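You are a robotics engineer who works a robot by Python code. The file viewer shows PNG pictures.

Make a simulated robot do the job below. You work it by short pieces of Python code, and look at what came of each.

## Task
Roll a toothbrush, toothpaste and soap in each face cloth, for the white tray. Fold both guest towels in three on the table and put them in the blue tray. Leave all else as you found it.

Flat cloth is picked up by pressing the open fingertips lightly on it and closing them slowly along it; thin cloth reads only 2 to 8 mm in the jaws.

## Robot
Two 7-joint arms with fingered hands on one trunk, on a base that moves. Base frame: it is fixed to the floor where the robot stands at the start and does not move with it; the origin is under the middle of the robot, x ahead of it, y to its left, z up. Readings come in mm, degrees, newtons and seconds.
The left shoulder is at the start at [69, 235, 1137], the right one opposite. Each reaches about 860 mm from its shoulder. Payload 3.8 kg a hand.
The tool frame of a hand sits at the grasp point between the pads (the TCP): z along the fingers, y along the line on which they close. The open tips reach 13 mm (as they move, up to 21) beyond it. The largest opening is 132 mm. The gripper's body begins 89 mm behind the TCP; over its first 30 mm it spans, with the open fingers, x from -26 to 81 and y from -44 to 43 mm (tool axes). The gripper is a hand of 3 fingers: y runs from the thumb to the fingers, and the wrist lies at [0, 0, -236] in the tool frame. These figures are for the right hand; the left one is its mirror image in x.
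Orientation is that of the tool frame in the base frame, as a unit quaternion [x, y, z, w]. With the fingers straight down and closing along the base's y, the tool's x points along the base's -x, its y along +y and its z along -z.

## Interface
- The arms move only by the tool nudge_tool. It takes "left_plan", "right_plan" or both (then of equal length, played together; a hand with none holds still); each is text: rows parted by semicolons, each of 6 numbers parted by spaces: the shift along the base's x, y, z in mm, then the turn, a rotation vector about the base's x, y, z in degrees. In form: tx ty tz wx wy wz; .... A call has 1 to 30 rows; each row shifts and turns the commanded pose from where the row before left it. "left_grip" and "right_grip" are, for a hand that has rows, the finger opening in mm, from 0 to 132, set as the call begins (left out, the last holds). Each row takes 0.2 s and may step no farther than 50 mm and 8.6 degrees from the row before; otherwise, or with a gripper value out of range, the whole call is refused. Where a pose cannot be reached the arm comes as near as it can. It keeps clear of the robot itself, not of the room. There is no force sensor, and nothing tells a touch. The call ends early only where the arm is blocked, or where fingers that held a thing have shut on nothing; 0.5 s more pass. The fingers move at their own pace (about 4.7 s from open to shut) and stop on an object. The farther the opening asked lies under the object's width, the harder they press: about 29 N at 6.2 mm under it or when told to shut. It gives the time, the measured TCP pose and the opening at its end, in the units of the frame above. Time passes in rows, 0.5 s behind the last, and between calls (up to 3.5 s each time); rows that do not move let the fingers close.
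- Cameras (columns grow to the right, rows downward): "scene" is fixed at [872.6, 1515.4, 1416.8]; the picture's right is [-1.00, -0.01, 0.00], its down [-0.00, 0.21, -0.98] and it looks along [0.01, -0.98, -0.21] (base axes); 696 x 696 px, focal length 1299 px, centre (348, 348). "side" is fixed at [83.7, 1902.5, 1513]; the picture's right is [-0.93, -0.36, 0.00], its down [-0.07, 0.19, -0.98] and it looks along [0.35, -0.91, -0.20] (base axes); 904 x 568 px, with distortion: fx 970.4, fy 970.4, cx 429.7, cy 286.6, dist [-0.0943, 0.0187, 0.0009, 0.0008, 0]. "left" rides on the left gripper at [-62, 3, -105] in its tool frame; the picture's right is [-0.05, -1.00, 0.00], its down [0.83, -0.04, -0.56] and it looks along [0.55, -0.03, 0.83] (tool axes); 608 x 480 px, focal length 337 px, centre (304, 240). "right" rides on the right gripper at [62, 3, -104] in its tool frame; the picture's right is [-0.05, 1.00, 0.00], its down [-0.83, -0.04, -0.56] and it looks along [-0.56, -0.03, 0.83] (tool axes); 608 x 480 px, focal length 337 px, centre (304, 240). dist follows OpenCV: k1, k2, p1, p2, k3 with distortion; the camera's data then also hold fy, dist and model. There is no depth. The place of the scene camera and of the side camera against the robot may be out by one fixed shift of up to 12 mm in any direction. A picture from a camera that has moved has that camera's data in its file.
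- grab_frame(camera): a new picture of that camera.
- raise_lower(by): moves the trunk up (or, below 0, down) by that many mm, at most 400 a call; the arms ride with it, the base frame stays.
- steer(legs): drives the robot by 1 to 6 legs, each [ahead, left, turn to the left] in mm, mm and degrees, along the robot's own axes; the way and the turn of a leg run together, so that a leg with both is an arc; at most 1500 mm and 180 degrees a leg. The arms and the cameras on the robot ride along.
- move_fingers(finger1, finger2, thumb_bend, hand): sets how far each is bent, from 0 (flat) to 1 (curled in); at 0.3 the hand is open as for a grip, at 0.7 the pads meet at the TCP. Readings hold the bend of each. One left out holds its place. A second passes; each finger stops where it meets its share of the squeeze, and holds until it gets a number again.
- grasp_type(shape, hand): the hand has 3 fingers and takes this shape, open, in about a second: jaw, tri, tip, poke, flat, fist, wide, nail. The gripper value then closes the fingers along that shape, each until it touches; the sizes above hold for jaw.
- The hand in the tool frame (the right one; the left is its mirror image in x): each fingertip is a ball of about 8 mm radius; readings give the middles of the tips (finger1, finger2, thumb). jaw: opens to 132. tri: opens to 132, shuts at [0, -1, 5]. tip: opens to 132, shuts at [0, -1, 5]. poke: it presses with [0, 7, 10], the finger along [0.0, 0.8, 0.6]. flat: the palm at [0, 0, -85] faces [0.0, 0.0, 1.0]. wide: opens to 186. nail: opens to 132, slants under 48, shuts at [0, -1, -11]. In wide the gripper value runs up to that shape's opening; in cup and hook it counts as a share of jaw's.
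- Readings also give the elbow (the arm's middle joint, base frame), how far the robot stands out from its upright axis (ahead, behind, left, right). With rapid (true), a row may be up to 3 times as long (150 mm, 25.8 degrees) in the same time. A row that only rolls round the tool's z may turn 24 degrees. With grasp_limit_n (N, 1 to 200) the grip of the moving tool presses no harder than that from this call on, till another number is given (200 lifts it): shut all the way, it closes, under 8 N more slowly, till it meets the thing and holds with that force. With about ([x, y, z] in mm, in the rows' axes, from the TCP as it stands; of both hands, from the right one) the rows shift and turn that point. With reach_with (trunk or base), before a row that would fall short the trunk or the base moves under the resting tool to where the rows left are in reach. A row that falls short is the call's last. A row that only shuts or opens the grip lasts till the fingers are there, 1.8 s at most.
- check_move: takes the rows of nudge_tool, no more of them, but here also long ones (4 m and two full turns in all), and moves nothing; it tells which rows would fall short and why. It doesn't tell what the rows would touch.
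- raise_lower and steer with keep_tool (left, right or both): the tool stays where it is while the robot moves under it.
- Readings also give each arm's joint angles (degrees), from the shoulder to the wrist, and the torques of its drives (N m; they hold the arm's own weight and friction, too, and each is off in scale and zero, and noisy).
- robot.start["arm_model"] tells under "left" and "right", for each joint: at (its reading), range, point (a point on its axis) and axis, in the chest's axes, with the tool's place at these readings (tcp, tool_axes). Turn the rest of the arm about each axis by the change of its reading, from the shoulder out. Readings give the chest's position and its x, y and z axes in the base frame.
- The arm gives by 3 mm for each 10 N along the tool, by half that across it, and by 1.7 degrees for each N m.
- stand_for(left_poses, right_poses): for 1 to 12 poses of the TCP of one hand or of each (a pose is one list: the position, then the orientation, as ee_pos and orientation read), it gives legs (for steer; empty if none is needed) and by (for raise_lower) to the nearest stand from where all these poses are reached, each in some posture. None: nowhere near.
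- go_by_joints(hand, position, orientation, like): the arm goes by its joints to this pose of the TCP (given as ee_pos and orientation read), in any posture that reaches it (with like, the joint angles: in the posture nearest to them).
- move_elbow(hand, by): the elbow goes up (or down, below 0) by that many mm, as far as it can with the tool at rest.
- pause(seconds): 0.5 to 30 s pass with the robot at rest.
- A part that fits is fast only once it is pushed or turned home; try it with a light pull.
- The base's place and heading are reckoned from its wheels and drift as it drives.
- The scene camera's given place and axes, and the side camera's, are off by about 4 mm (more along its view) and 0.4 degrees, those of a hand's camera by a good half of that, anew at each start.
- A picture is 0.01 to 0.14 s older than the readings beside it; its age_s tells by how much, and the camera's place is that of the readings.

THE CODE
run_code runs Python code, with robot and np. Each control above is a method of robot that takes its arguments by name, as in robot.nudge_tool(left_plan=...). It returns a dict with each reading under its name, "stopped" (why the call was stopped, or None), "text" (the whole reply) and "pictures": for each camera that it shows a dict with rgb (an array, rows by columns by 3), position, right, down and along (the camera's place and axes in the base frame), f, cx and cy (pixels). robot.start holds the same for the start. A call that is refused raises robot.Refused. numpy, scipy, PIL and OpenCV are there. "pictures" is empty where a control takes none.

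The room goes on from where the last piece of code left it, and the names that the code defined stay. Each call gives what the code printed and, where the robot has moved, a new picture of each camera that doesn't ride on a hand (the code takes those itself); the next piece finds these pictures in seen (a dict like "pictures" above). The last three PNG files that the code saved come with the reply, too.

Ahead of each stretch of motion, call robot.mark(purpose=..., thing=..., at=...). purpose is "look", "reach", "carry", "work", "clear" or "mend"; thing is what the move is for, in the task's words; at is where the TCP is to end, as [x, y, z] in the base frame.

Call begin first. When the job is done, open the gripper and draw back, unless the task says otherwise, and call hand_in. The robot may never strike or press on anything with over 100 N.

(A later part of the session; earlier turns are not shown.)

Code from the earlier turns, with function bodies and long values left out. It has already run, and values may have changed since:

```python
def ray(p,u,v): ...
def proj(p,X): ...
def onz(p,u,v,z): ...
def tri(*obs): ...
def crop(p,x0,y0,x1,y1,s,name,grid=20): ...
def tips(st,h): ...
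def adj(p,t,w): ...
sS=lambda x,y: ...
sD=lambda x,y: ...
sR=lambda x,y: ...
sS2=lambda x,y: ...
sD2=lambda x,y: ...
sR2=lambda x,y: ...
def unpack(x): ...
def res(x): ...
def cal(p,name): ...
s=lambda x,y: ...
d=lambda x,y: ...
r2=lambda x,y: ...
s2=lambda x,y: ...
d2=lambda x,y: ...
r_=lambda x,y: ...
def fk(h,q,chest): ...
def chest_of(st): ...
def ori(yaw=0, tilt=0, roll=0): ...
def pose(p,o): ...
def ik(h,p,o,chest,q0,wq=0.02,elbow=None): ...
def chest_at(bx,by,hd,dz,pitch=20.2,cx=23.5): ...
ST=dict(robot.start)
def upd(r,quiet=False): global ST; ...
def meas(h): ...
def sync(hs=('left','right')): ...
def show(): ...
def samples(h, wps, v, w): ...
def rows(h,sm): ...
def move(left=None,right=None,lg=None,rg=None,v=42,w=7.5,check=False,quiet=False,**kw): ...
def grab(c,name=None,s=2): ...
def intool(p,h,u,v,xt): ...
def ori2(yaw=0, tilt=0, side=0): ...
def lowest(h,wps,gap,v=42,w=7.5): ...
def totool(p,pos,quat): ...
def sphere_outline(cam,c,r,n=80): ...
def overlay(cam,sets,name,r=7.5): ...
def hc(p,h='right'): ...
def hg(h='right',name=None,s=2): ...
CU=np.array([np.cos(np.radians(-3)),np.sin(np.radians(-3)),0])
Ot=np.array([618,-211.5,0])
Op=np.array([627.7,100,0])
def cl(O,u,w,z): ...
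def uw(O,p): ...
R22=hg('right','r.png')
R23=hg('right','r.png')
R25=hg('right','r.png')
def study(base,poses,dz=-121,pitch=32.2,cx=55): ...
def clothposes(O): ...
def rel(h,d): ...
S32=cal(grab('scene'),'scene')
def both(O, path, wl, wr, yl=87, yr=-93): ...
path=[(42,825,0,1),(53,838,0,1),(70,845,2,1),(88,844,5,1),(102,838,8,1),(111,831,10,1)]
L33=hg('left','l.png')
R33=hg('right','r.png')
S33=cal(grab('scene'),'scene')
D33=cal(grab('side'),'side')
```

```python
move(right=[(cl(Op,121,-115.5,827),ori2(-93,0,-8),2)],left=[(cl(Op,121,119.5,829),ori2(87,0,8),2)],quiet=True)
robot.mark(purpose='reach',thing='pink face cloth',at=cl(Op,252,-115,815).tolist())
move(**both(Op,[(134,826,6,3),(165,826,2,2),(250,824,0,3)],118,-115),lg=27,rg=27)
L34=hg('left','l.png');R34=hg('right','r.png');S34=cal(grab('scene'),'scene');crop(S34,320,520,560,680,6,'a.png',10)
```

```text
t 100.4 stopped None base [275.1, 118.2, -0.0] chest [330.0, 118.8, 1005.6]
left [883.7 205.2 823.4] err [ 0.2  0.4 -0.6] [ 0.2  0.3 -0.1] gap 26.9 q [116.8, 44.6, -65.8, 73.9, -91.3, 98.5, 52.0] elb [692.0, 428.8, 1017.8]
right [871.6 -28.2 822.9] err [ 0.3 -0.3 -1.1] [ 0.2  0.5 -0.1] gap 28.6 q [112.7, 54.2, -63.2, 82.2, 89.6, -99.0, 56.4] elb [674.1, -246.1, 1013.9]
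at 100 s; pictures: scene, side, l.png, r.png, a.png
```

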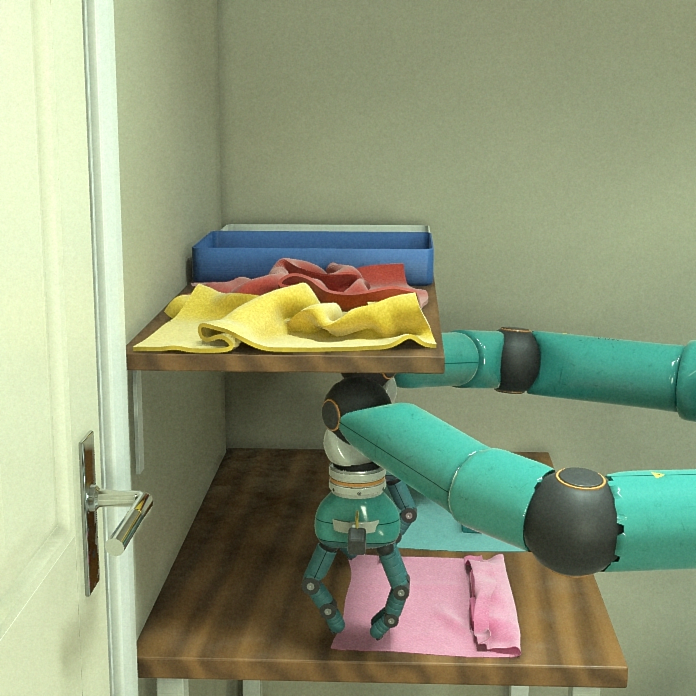

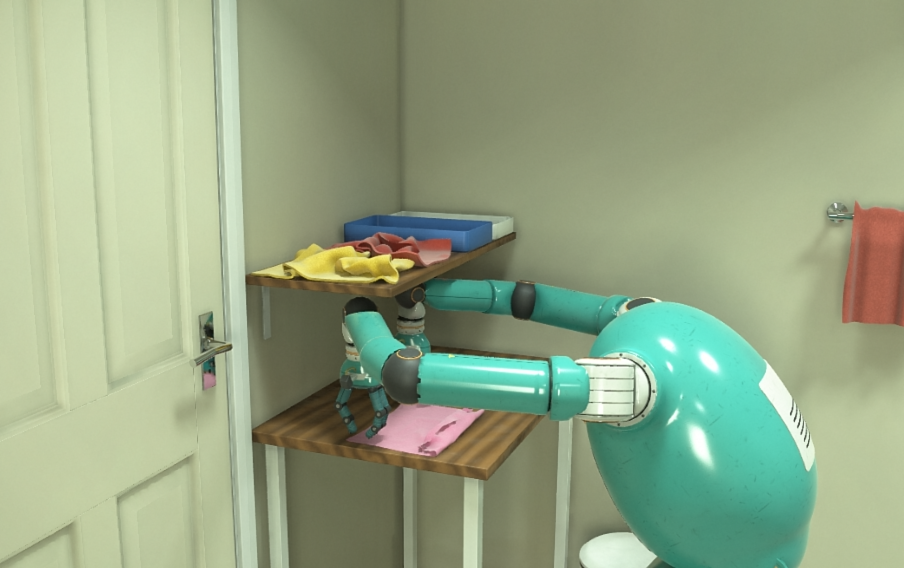

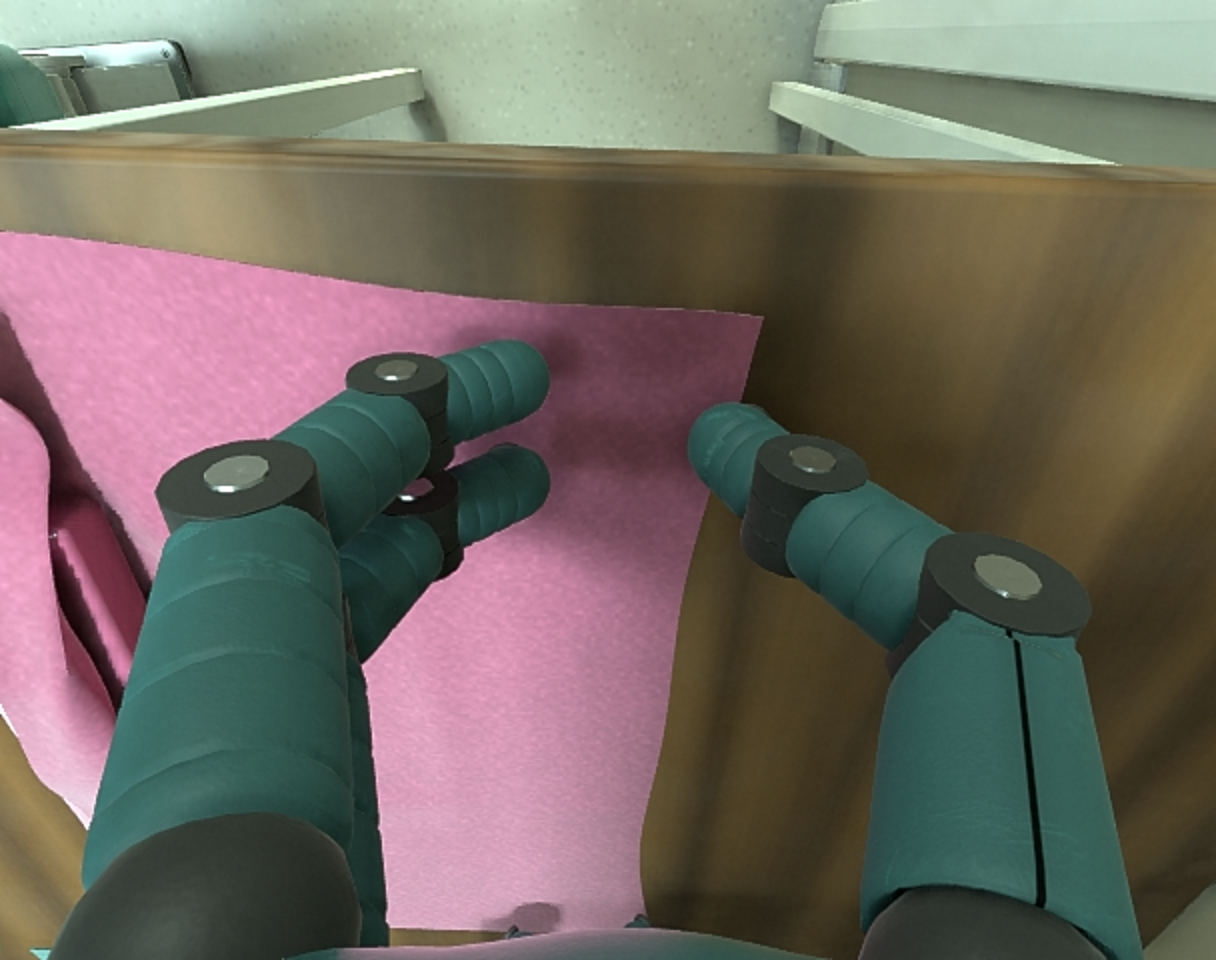

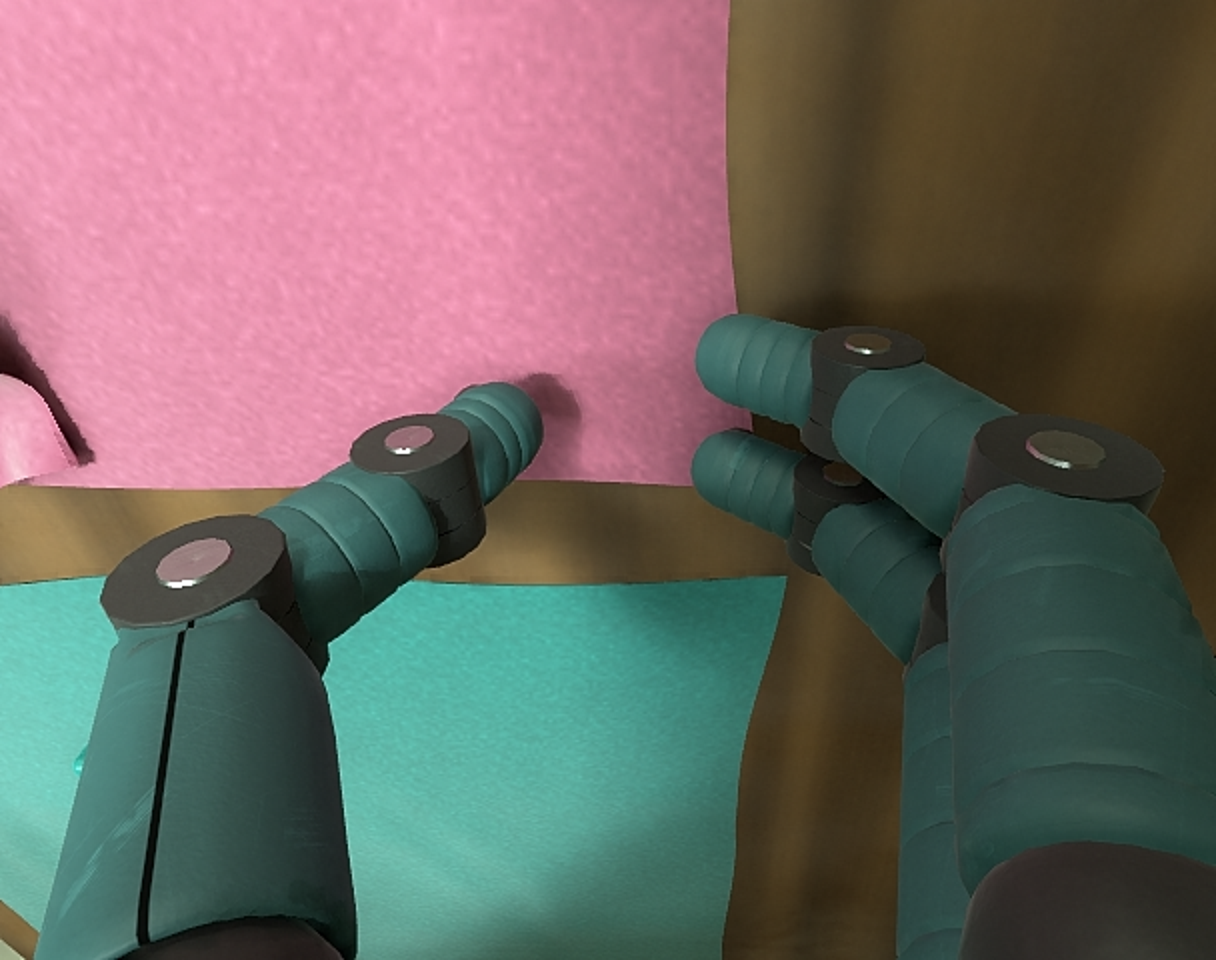

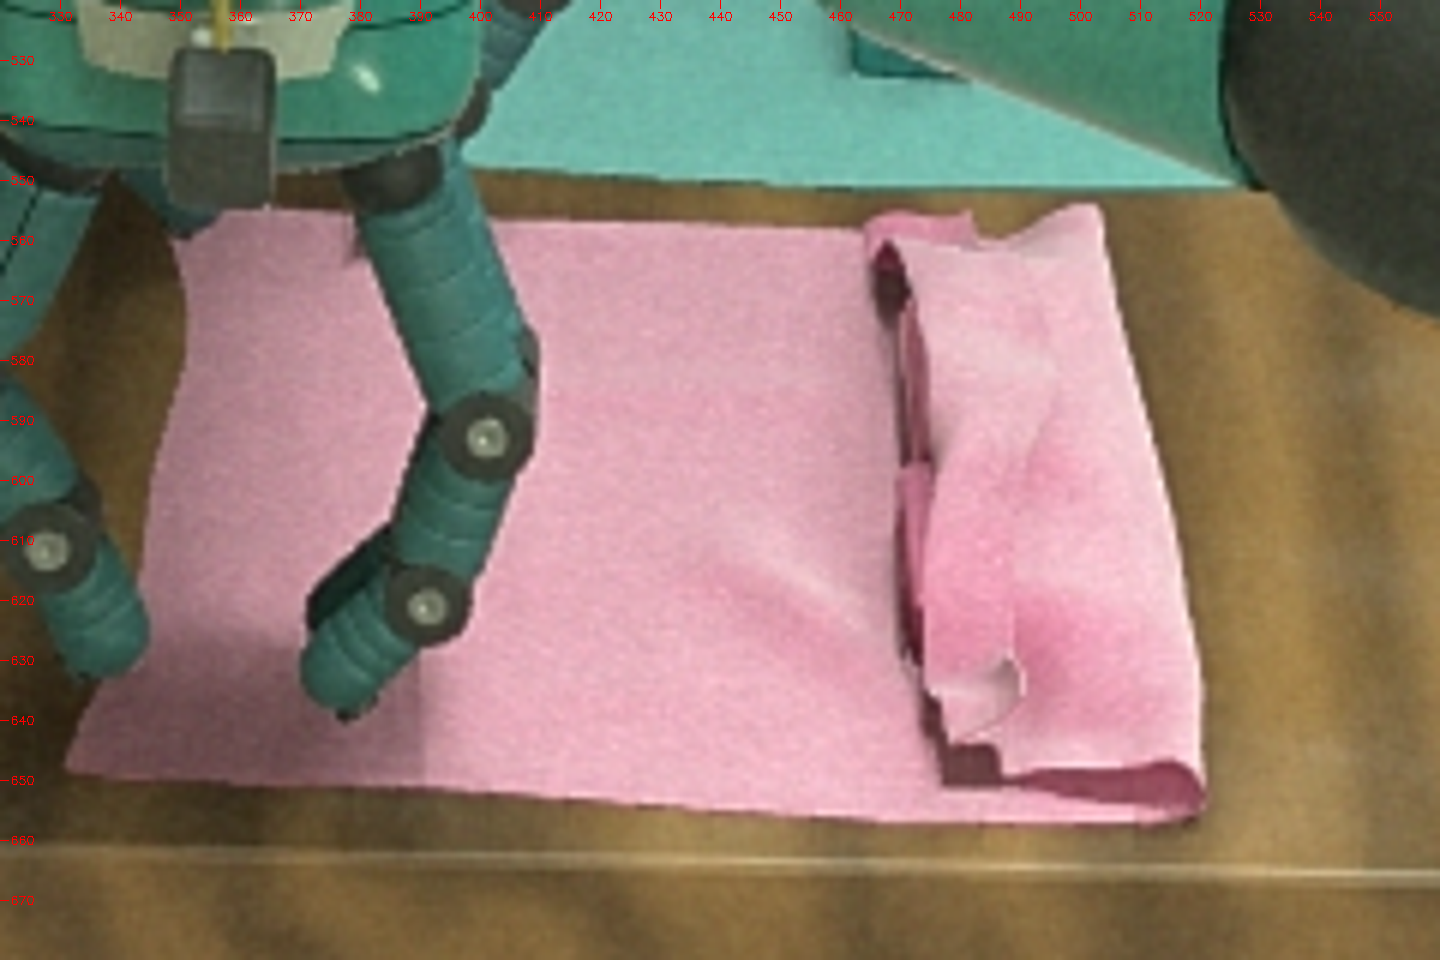

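```python
eL=[uw(Op,onz(L34,u/2,v/2,801.5)) for u,v in [(763,317),(742,400),(708,495),(650,800),(640,860),(500,300)]];eR=[uw(Op,onz(R34,u/2,v/2,801.5)) for u,v in [(728,100),(738,312),(752,425),(690,487),(300,490)]]
print(eL,eR,sep='\n');print('far face',uw(Op,onz(L34,148/2,610/2,802)),uw(Op,onz(L34,98/2,500/2,802)),uw(Op,onz(S34,470.5,598,799)),uw(Op,onz(S34,470.5,570,799)),'near',uw(Op,onz(S34,520,632,805)),uw(Op,onz(S34,507,580,805)))
move(left=[(cl(Op,249,116,816),None,2),(cl(Op,249,116,812),None,2)],right=[(cl(Op,249,-115,816),None,2),(cl(Op,249,-115,812),None,2)])
```

```text
[array([278.7, 139. , 801.5]), array([277.5, 120.4, 801.5]), array([273.5,  95.1, 801.5]), array([270.5, -31.8, 801.5]), array([270.1, -71.1, 801.5]), array([226. , 139.8, 801.5])]
[array([269.2, -65.9, 801.5]), array([ 272.7, -102.1,  801.5]), array([ 277. , -127.3,  801.5]), array([ 264. , -142.8,  801.5]), array([ 174.5, -139.4,  801.5])]
far face [128.3  49.8 802. ] [128.2  86.  802. ] [126.1 -10.9 799. ] [123.9 -99.2 799. ] near [ 74.6  94.2 805. ] [ 81.  -54.7 805. ]
t 101.6 stopped None base [275.1, 118.2, -0.0] chest [329.5, 118.8, 1005.7]
left [882.  202.5 813.4] err [-0.4 -0.3  1.4] [0.1 0.1 0. ] gap 27.2 q [115.8, 44.4, -66.1, 74.5, -92.0, 97.5, 52.6] elb [692.1, 429.0, 1013.0]
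right [870.8 -27.5 813.8] err [0.5 0.4 1.8] [-0.   0.  -0.1] gap 28.7 q [111.6, 54.2, -63.3, 83.1, 88.6, -97.9, 56.8] elb [673.0, -247.9, 1009.0]
at 102 s; pictures: scene, side
```

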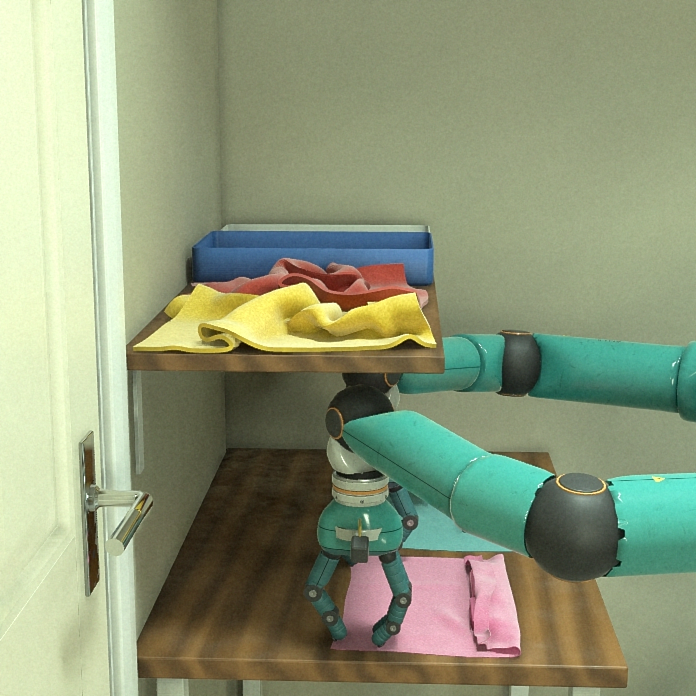

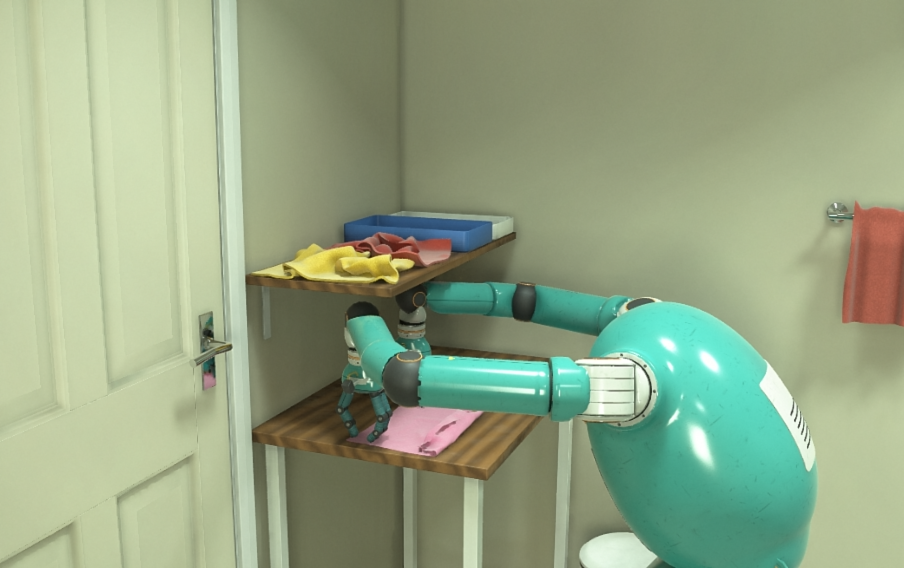

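```python
robot.mark(purpose='work',thing='pink face cloth',at=cl(Op,40,-115,825).tolist())
move(left=[(rel('left',CU*-12),None,6),(None,None,2)],right=[(rel('right',CU*-12),None,6),(None,None,2)],lg=0,rg=0,grasp_limit_n=7)
print(ST['left_fingertips'],ST['right_fingertips'],ST['left_bend'],ST['right_bend'])
L35=hg('left','l.png');R35=hg('right','r.png')
```

```text
t 103.7 stopped None base [275.1, 118.2, -0.0] chest [329.2, 118.9, 1005.7]
left [870.6 202.9 814.1] err [ 0.2 -0.5  2.1] [-0.  -0.2 -0.1] gap 0.0 q [115.3, 45.8, -65.8, 78.4, -91.6, 97.5, 54.9] elb [690.2, 437.0, 1012.2]
right [859.  -26.4 814.9] err [0.6 0.8 2.9] [ 0.1 -0.1 -0.1] gap 0.0 q [111.1, 55.5, -62.8, 86.6, 89.0, -98.1, 59.0] elb [670.2, -253.7, 1008.9]
[[-12.0, 3.5, 5.9], [12.9, 3.9, 6.0], [-0.2, -6.6, 4.6]] [[12.7, 4.9, 5.9], [-11.9, 5.7, 6.1], [-0.6, -6.5, 5.1]] [0.71, 0.71, 0.7] [0.71, 0.71, 0.7]
at 104 s; pictures: scene, side, l.png, r.png
```

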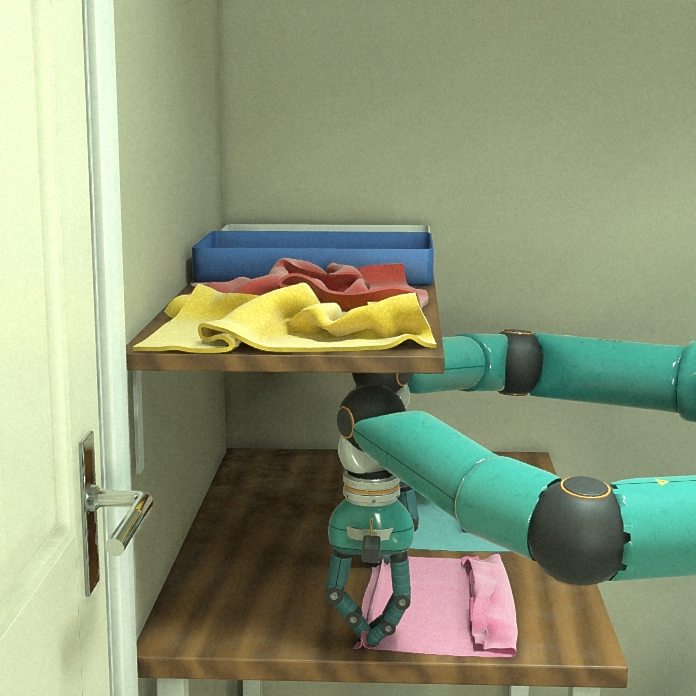

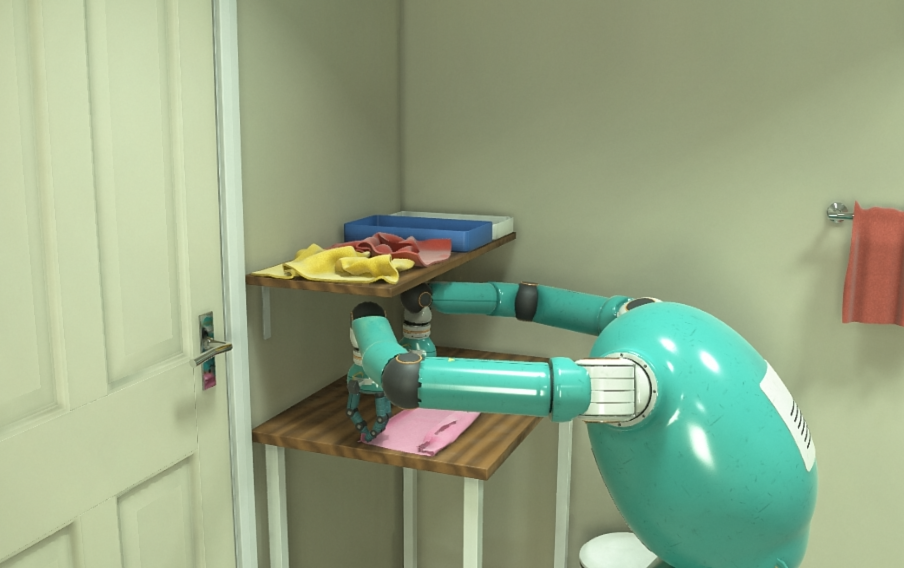

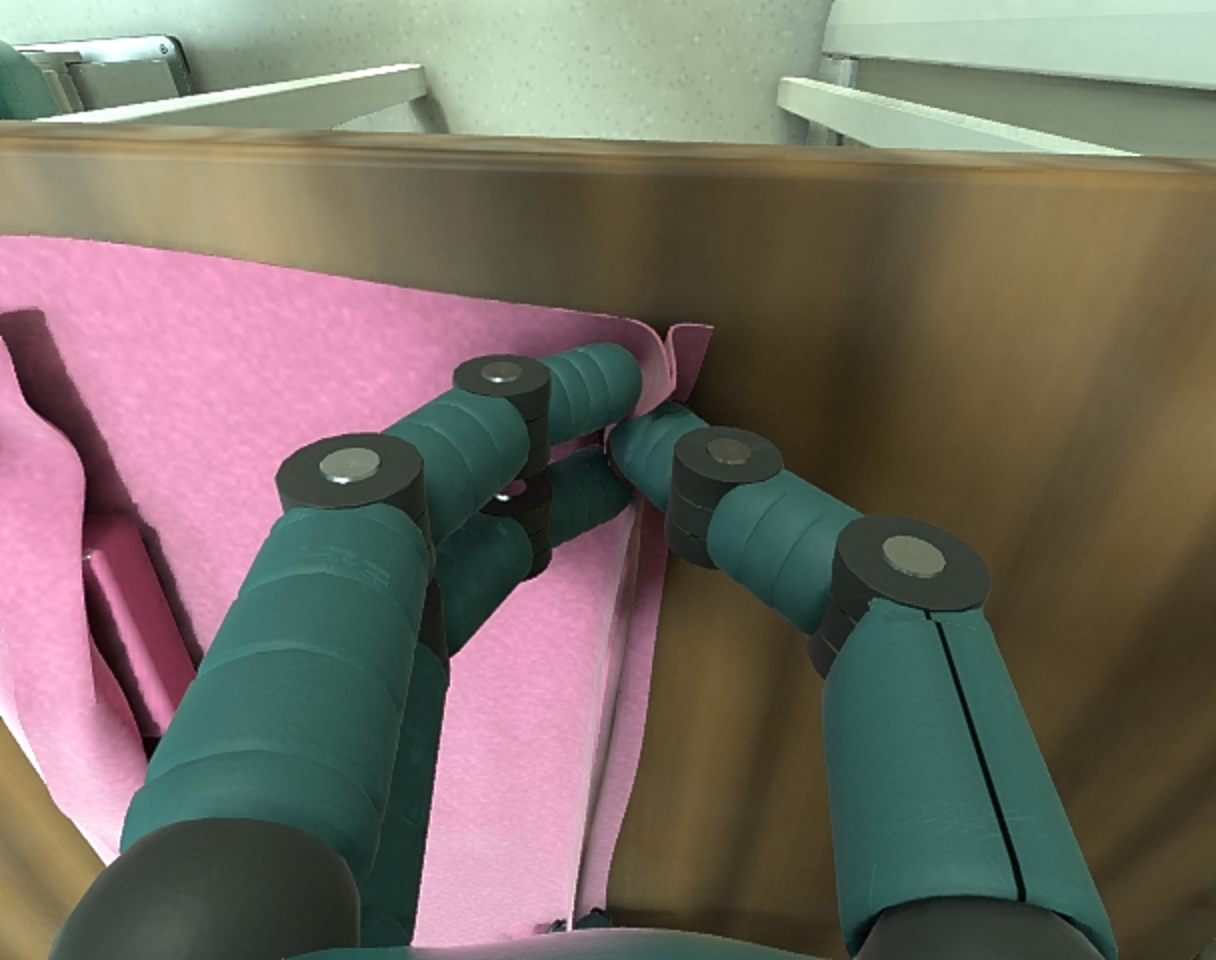

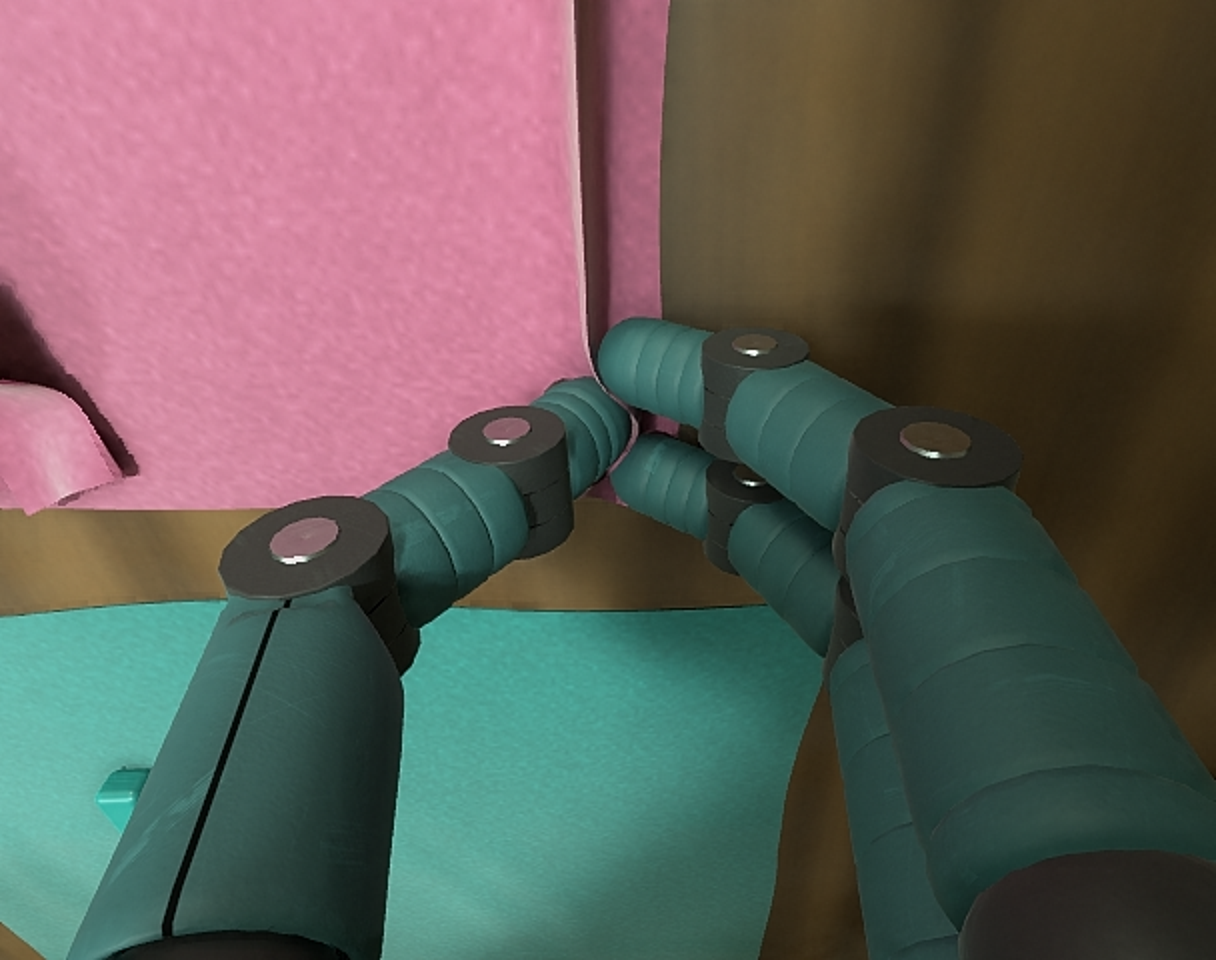

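```python
path=[(233,821,-8,1),(225,837,-16,1),(212,858,-24,1),(190,882,-30,1),(160,898,-30,1),(128,904,-28,1),(95,897,-24,1),(68,878,-20,1),(51,854,-15,1),(42,835,-10,1),(39,824,-6,1)]
b=both(Op,path,116.5,-115.5)
print(lowest('right',b['right'],0)[:,3:])
r=move(**b,check=True)
if 'every row' in r['text']:
    move(**b);print(ST['left_fingertips'],ST['right_fingertips'])
    L36=hg('left','l.png');R36=hg('right','r.png');S36=cal(grab('scene'),'scene');crop(S36,400,520,640,680,6,'a.png',10)
```

```text
[[ 821.5  -25.8 1091.7]
 [ 781.4  -23.7 1100.9]
 [ 737.5  -21.4 1110.6]
 [ 693.6  -19.1 1123.4]
 [ 663.6  -17.5 1139.4]
 [ 638.8  -16.2 1149.4]
 [ 620.7  -15.3 1149.6]
 [ 609.   -14.7 1136.8]
 [ 611.6  -14.8 1119. ]
 [ 622.7  -15.4 1104.4]
 [ 636.   -16.1 1095.7]]
11 rows: every row is in reach
left fingertips at the last pose, as now bent (base frame): [[670.0, 227.0, 817.0], [669.0, 203.0, 817.0], [680.0, 214.0, 819.0]]
right fingertips at the last pose, as now bent (base frame): [[667.0, -5.0, 818.0], [667.0, -29.0, 819.0], [655.0, -17.0, 819.0]]
t 106.5 stopped None base [275.1, 118.1, -0.0] chest [330.2, 118.7, 1005.9]
left [672.8 213.9 823.9] err [ 0.1 -0.4 -0.1] [-0.2 -0.5 -0.1] gap 0.0 q [113.2, 60.6, -63.1, 132.2, -88.2, 95.4, 94.2] elb [657.9, 513.8, 1027.9]
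right [660.8 -17.3 823.4] err [ 0.2  0.1 -0.6] [-0.  -0.2 -0.1] gap 0.0 q [109.2, 67.9, -59.3, 137.3, 93.4, -96.2, 97.6] elb [633.0, -313.0, 1026.0]
[[-12.0, 3.5, 5.9], [12.9, 3.9, 6.0], [-0.2, -6.6, 4.6]] [[12.7, 4.9, 5.9], [-11.5, 5.9, 5.2], [0.2, -6.1, 3.5]]
at 107 s; pictures: scene, side, l.png, r.png, a.png
```

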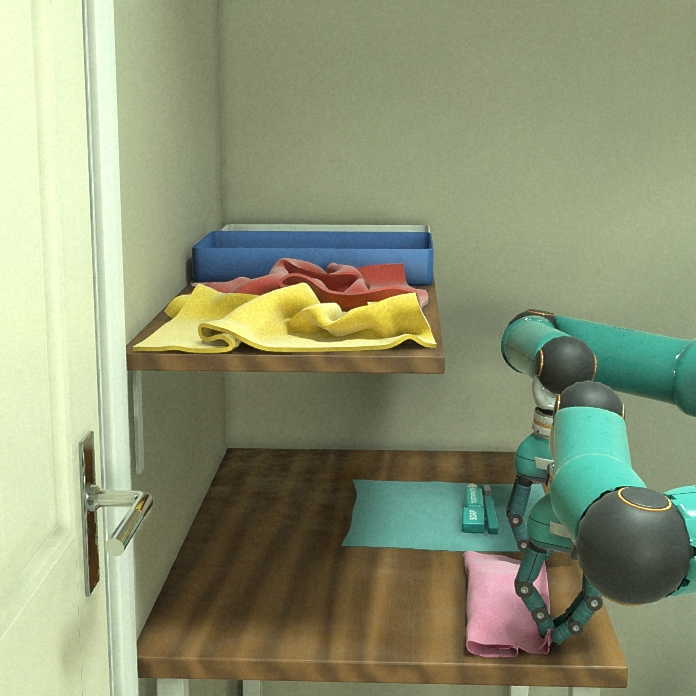

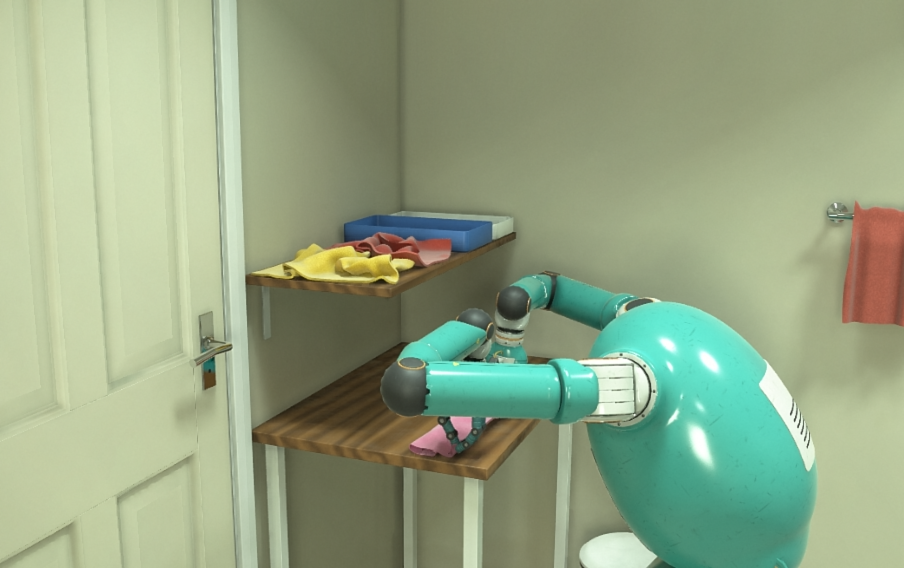

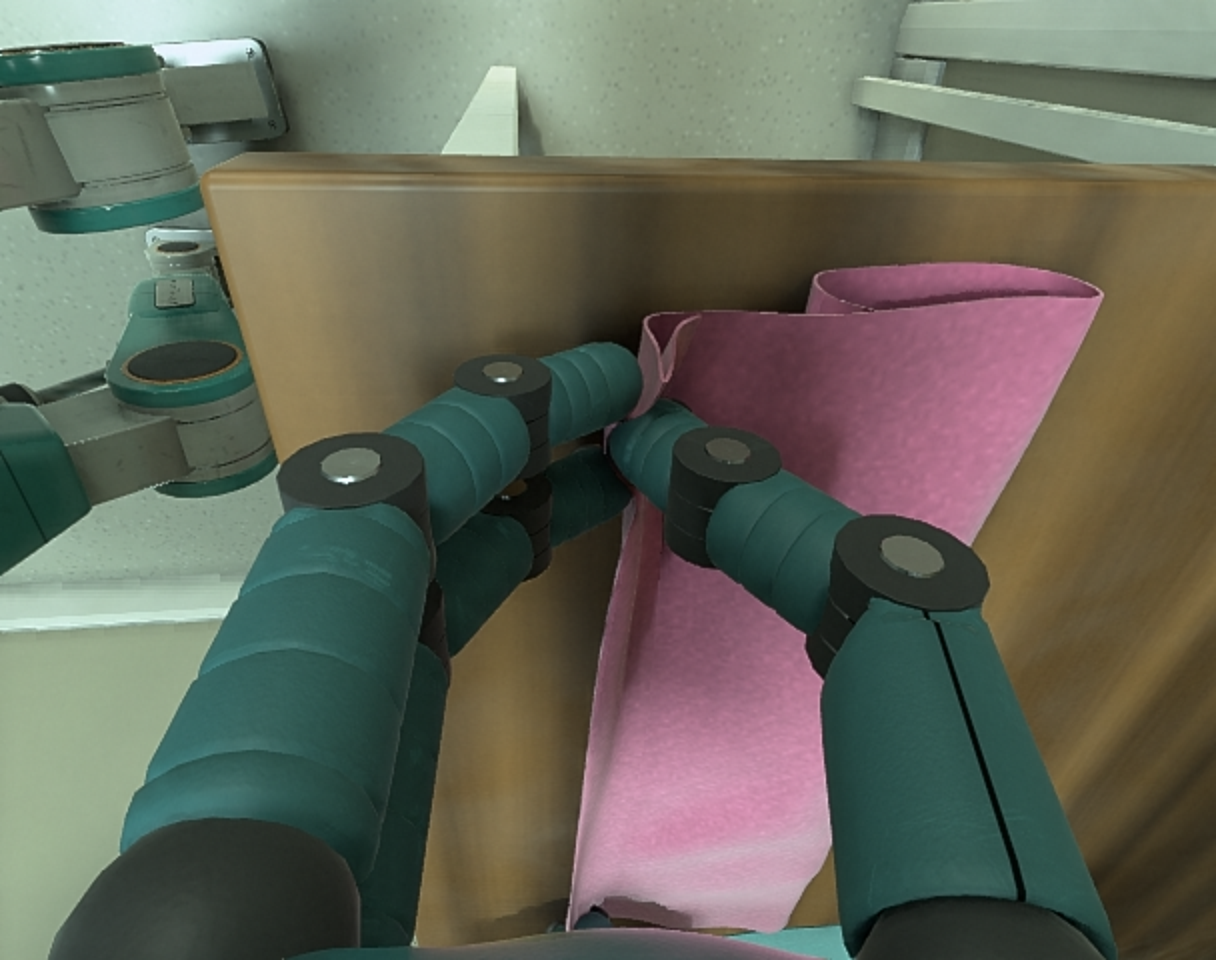

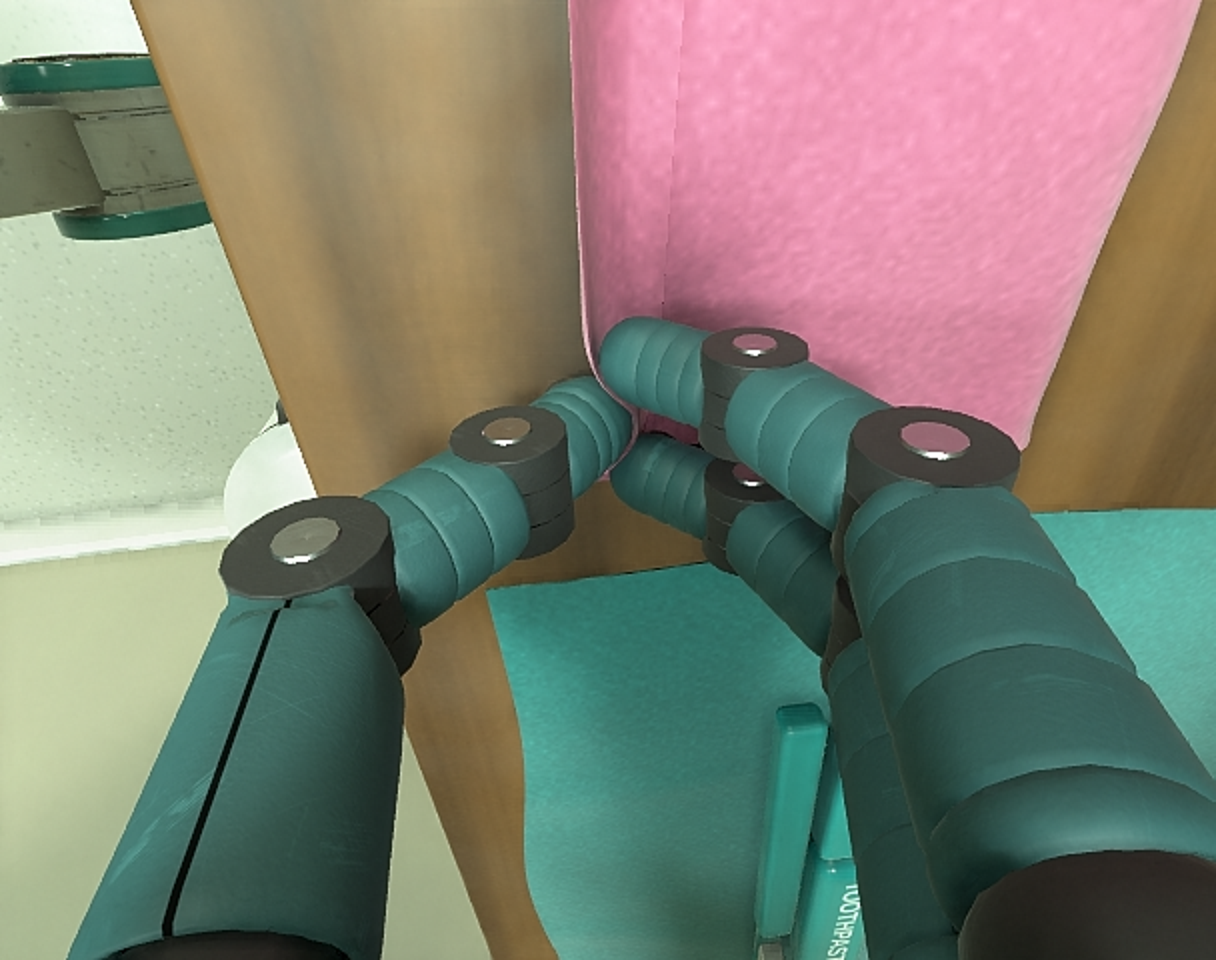

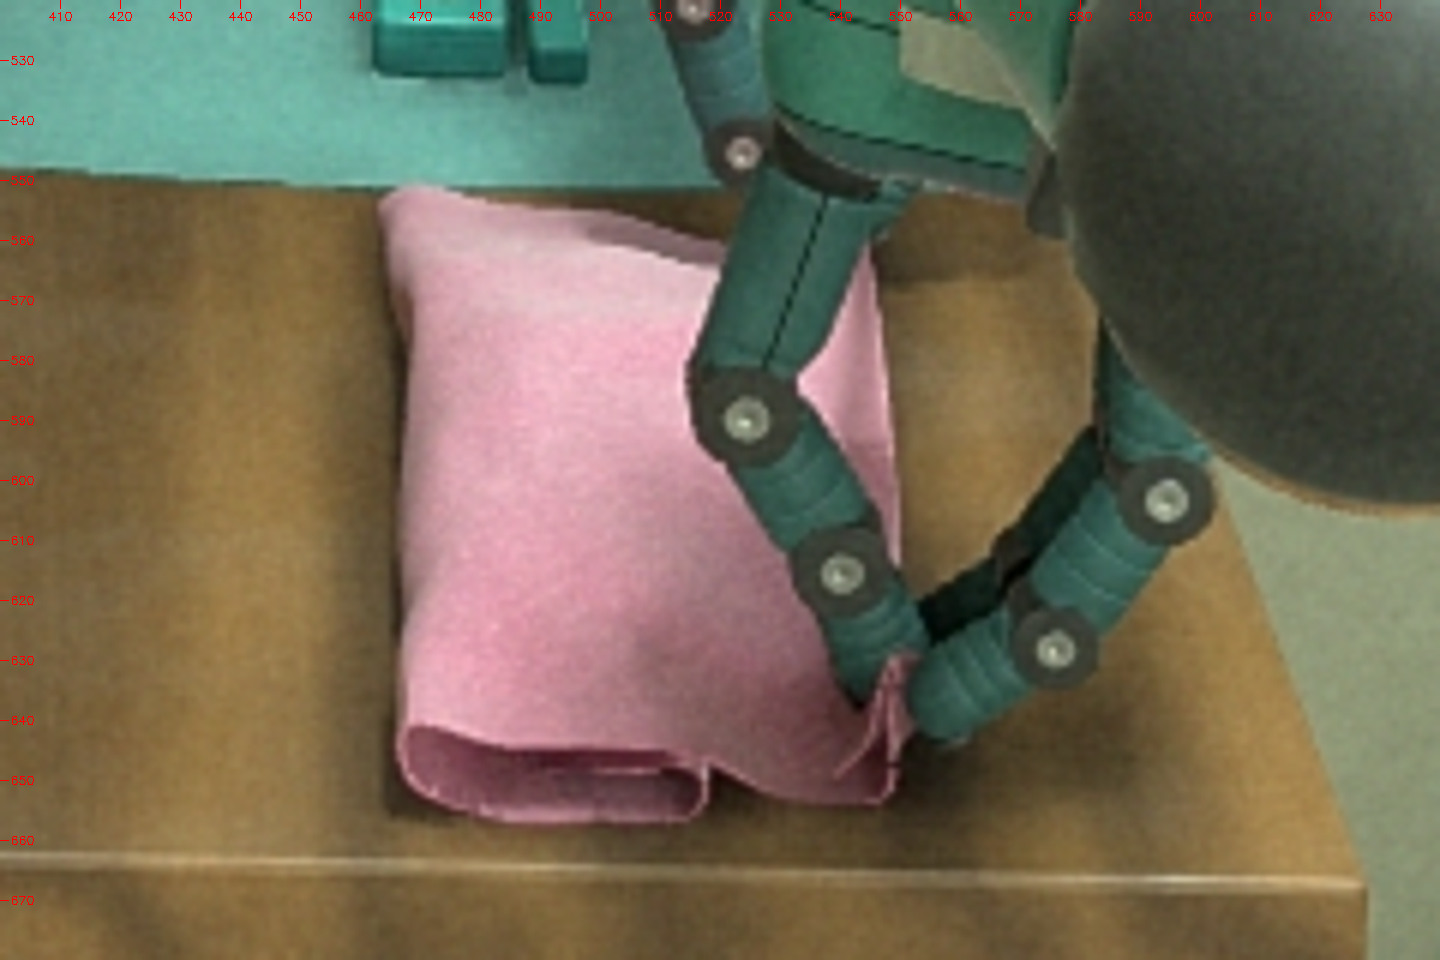

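```python
move(**both(Op,[(30,821,-4,2)],116.5,-115.5),quiet=True)
robot.mark(purpose='clear',thing='pink face cloth',at=cl(Op,15,-115,850).tolist())
move(**both(Op,[(18,820,-3,3),(12,832,-2,1),(12,852,0,1)],116.5,-115.5),lg=27,rg=27)
L37=hg('left','l.png');R37=hg('right','r.png');S37=cal(grab('scene'),'scene');crop(S37,400,520,640,680,6,'a.png',10)
def tp(O):
    o=[]
    for nm,u,z,t in [('near',25,815,0),('f1',120,828,8),('far',255,815,0),('arc',190,882,-30),('arc2',95,897,-24),('arc3',68,878,-20),('end',20,820,-3)]:
        for h,w,y in (('left',116,87),('right',-115,-93)):
            oo=ori2(y,0,t if y>0 else -t);p=cl(O,u,w,z);o.append((nm,h,p,oo))
    return o
study((320,150,-25),tp(Ot))
print('wall',onz(R25,763/2,886/2,800.8),onz(R25,585/2,959/2,800.8),onz(R23,400/2,885/2,800.8),onz(R22,385/2,955/2,800.8))
```

```text
t 108.9 stopped None base [275.1, 118.2, -0.0] chest [330.0, 118.8, 1005.9]
left [645.5 215.9 852. ] err [-0.3  0.2  0. ] [-0.2 -0.2 -0.2] gap 25.7 q [115.5, 60.7, -59.5, 131.3, -77.4, 97.8, 94.9] elb [658.1, 512.2, 1040.0]
right [633.4 -16.  852.1] err [-0.2 -0.   0.1] [0.1 0.1 0. ] gap 26.4 q [111.9, 68.2, -55.8, 136.3, 104.8, -97.9, 98.5] elb [633.1, -310.9, 1038.8]
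base (320, 150, -25)
   near left err 0.0 [123.  28. -71. 101. -86.  94. 122.] [ 795.  163. 1030.]
   near right err 0.0 [ 96.  87. -54. 112.  96. -93.  28.] [ 355. -426. 1031.]
   f1 left err 0.0 [124.  35. -74.  84. -77.  92.  99.] [ 809.  193. 1043.]
   f1 right err 0.0 [ 115.   67.  -72.   82.   98. -101.   19.] [ 471. -387. 1042.]
   far left err 0.0 [123.  32. -73.  61. -89.  94.  78.] [ 804.  180. 1030.]
   far right err 0.0 [119.  44. -72.  41.  90. -94.   1.] [ 571. -302. 1029.]
   arc left err 0.0 [ 135.   34.  -81.   95. -104.   98.  111.] [ 794.  183. 1096.]
   arc right err 0.0 [126.  83. -86. 101.  91. -60.  27.] [ 395. -408. 1093.]
   arc2 left err 0.0 [138.  30. -77. 101. -93. 102. 122.] [ 777.  161. 1112.]
   arc2 right err 0.0 [130.  95. -86. 115.  96. -68.  28.] [ 325. -415. 1105.]
   arc3 left err 0.0 [135.  28. -74. 103. -92. 102. 125.] [ 778.  153. 1093.]
   arc3 right err 0.0 [118.  97. -74. 118.  96. -73.  28.] [ 315. -420. 1088.]
   end left err 0.0 [125.  27. -71. 103. -88.  95. 125.] [ 791.  156. 1035.]
   end right err 0.0 [ 94.  90. -52. 115.  96. -90.  28.] [ 339. -427. 1036.]
wall [1103.2 -538.6  800.8] [1007.7 -536.1  800.8] [ 865.6 -530.4  800.8] [ 862.9 -531.2  800.8]
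at 109 s; pictures: scene, side, l.png, r.png, a.png
```

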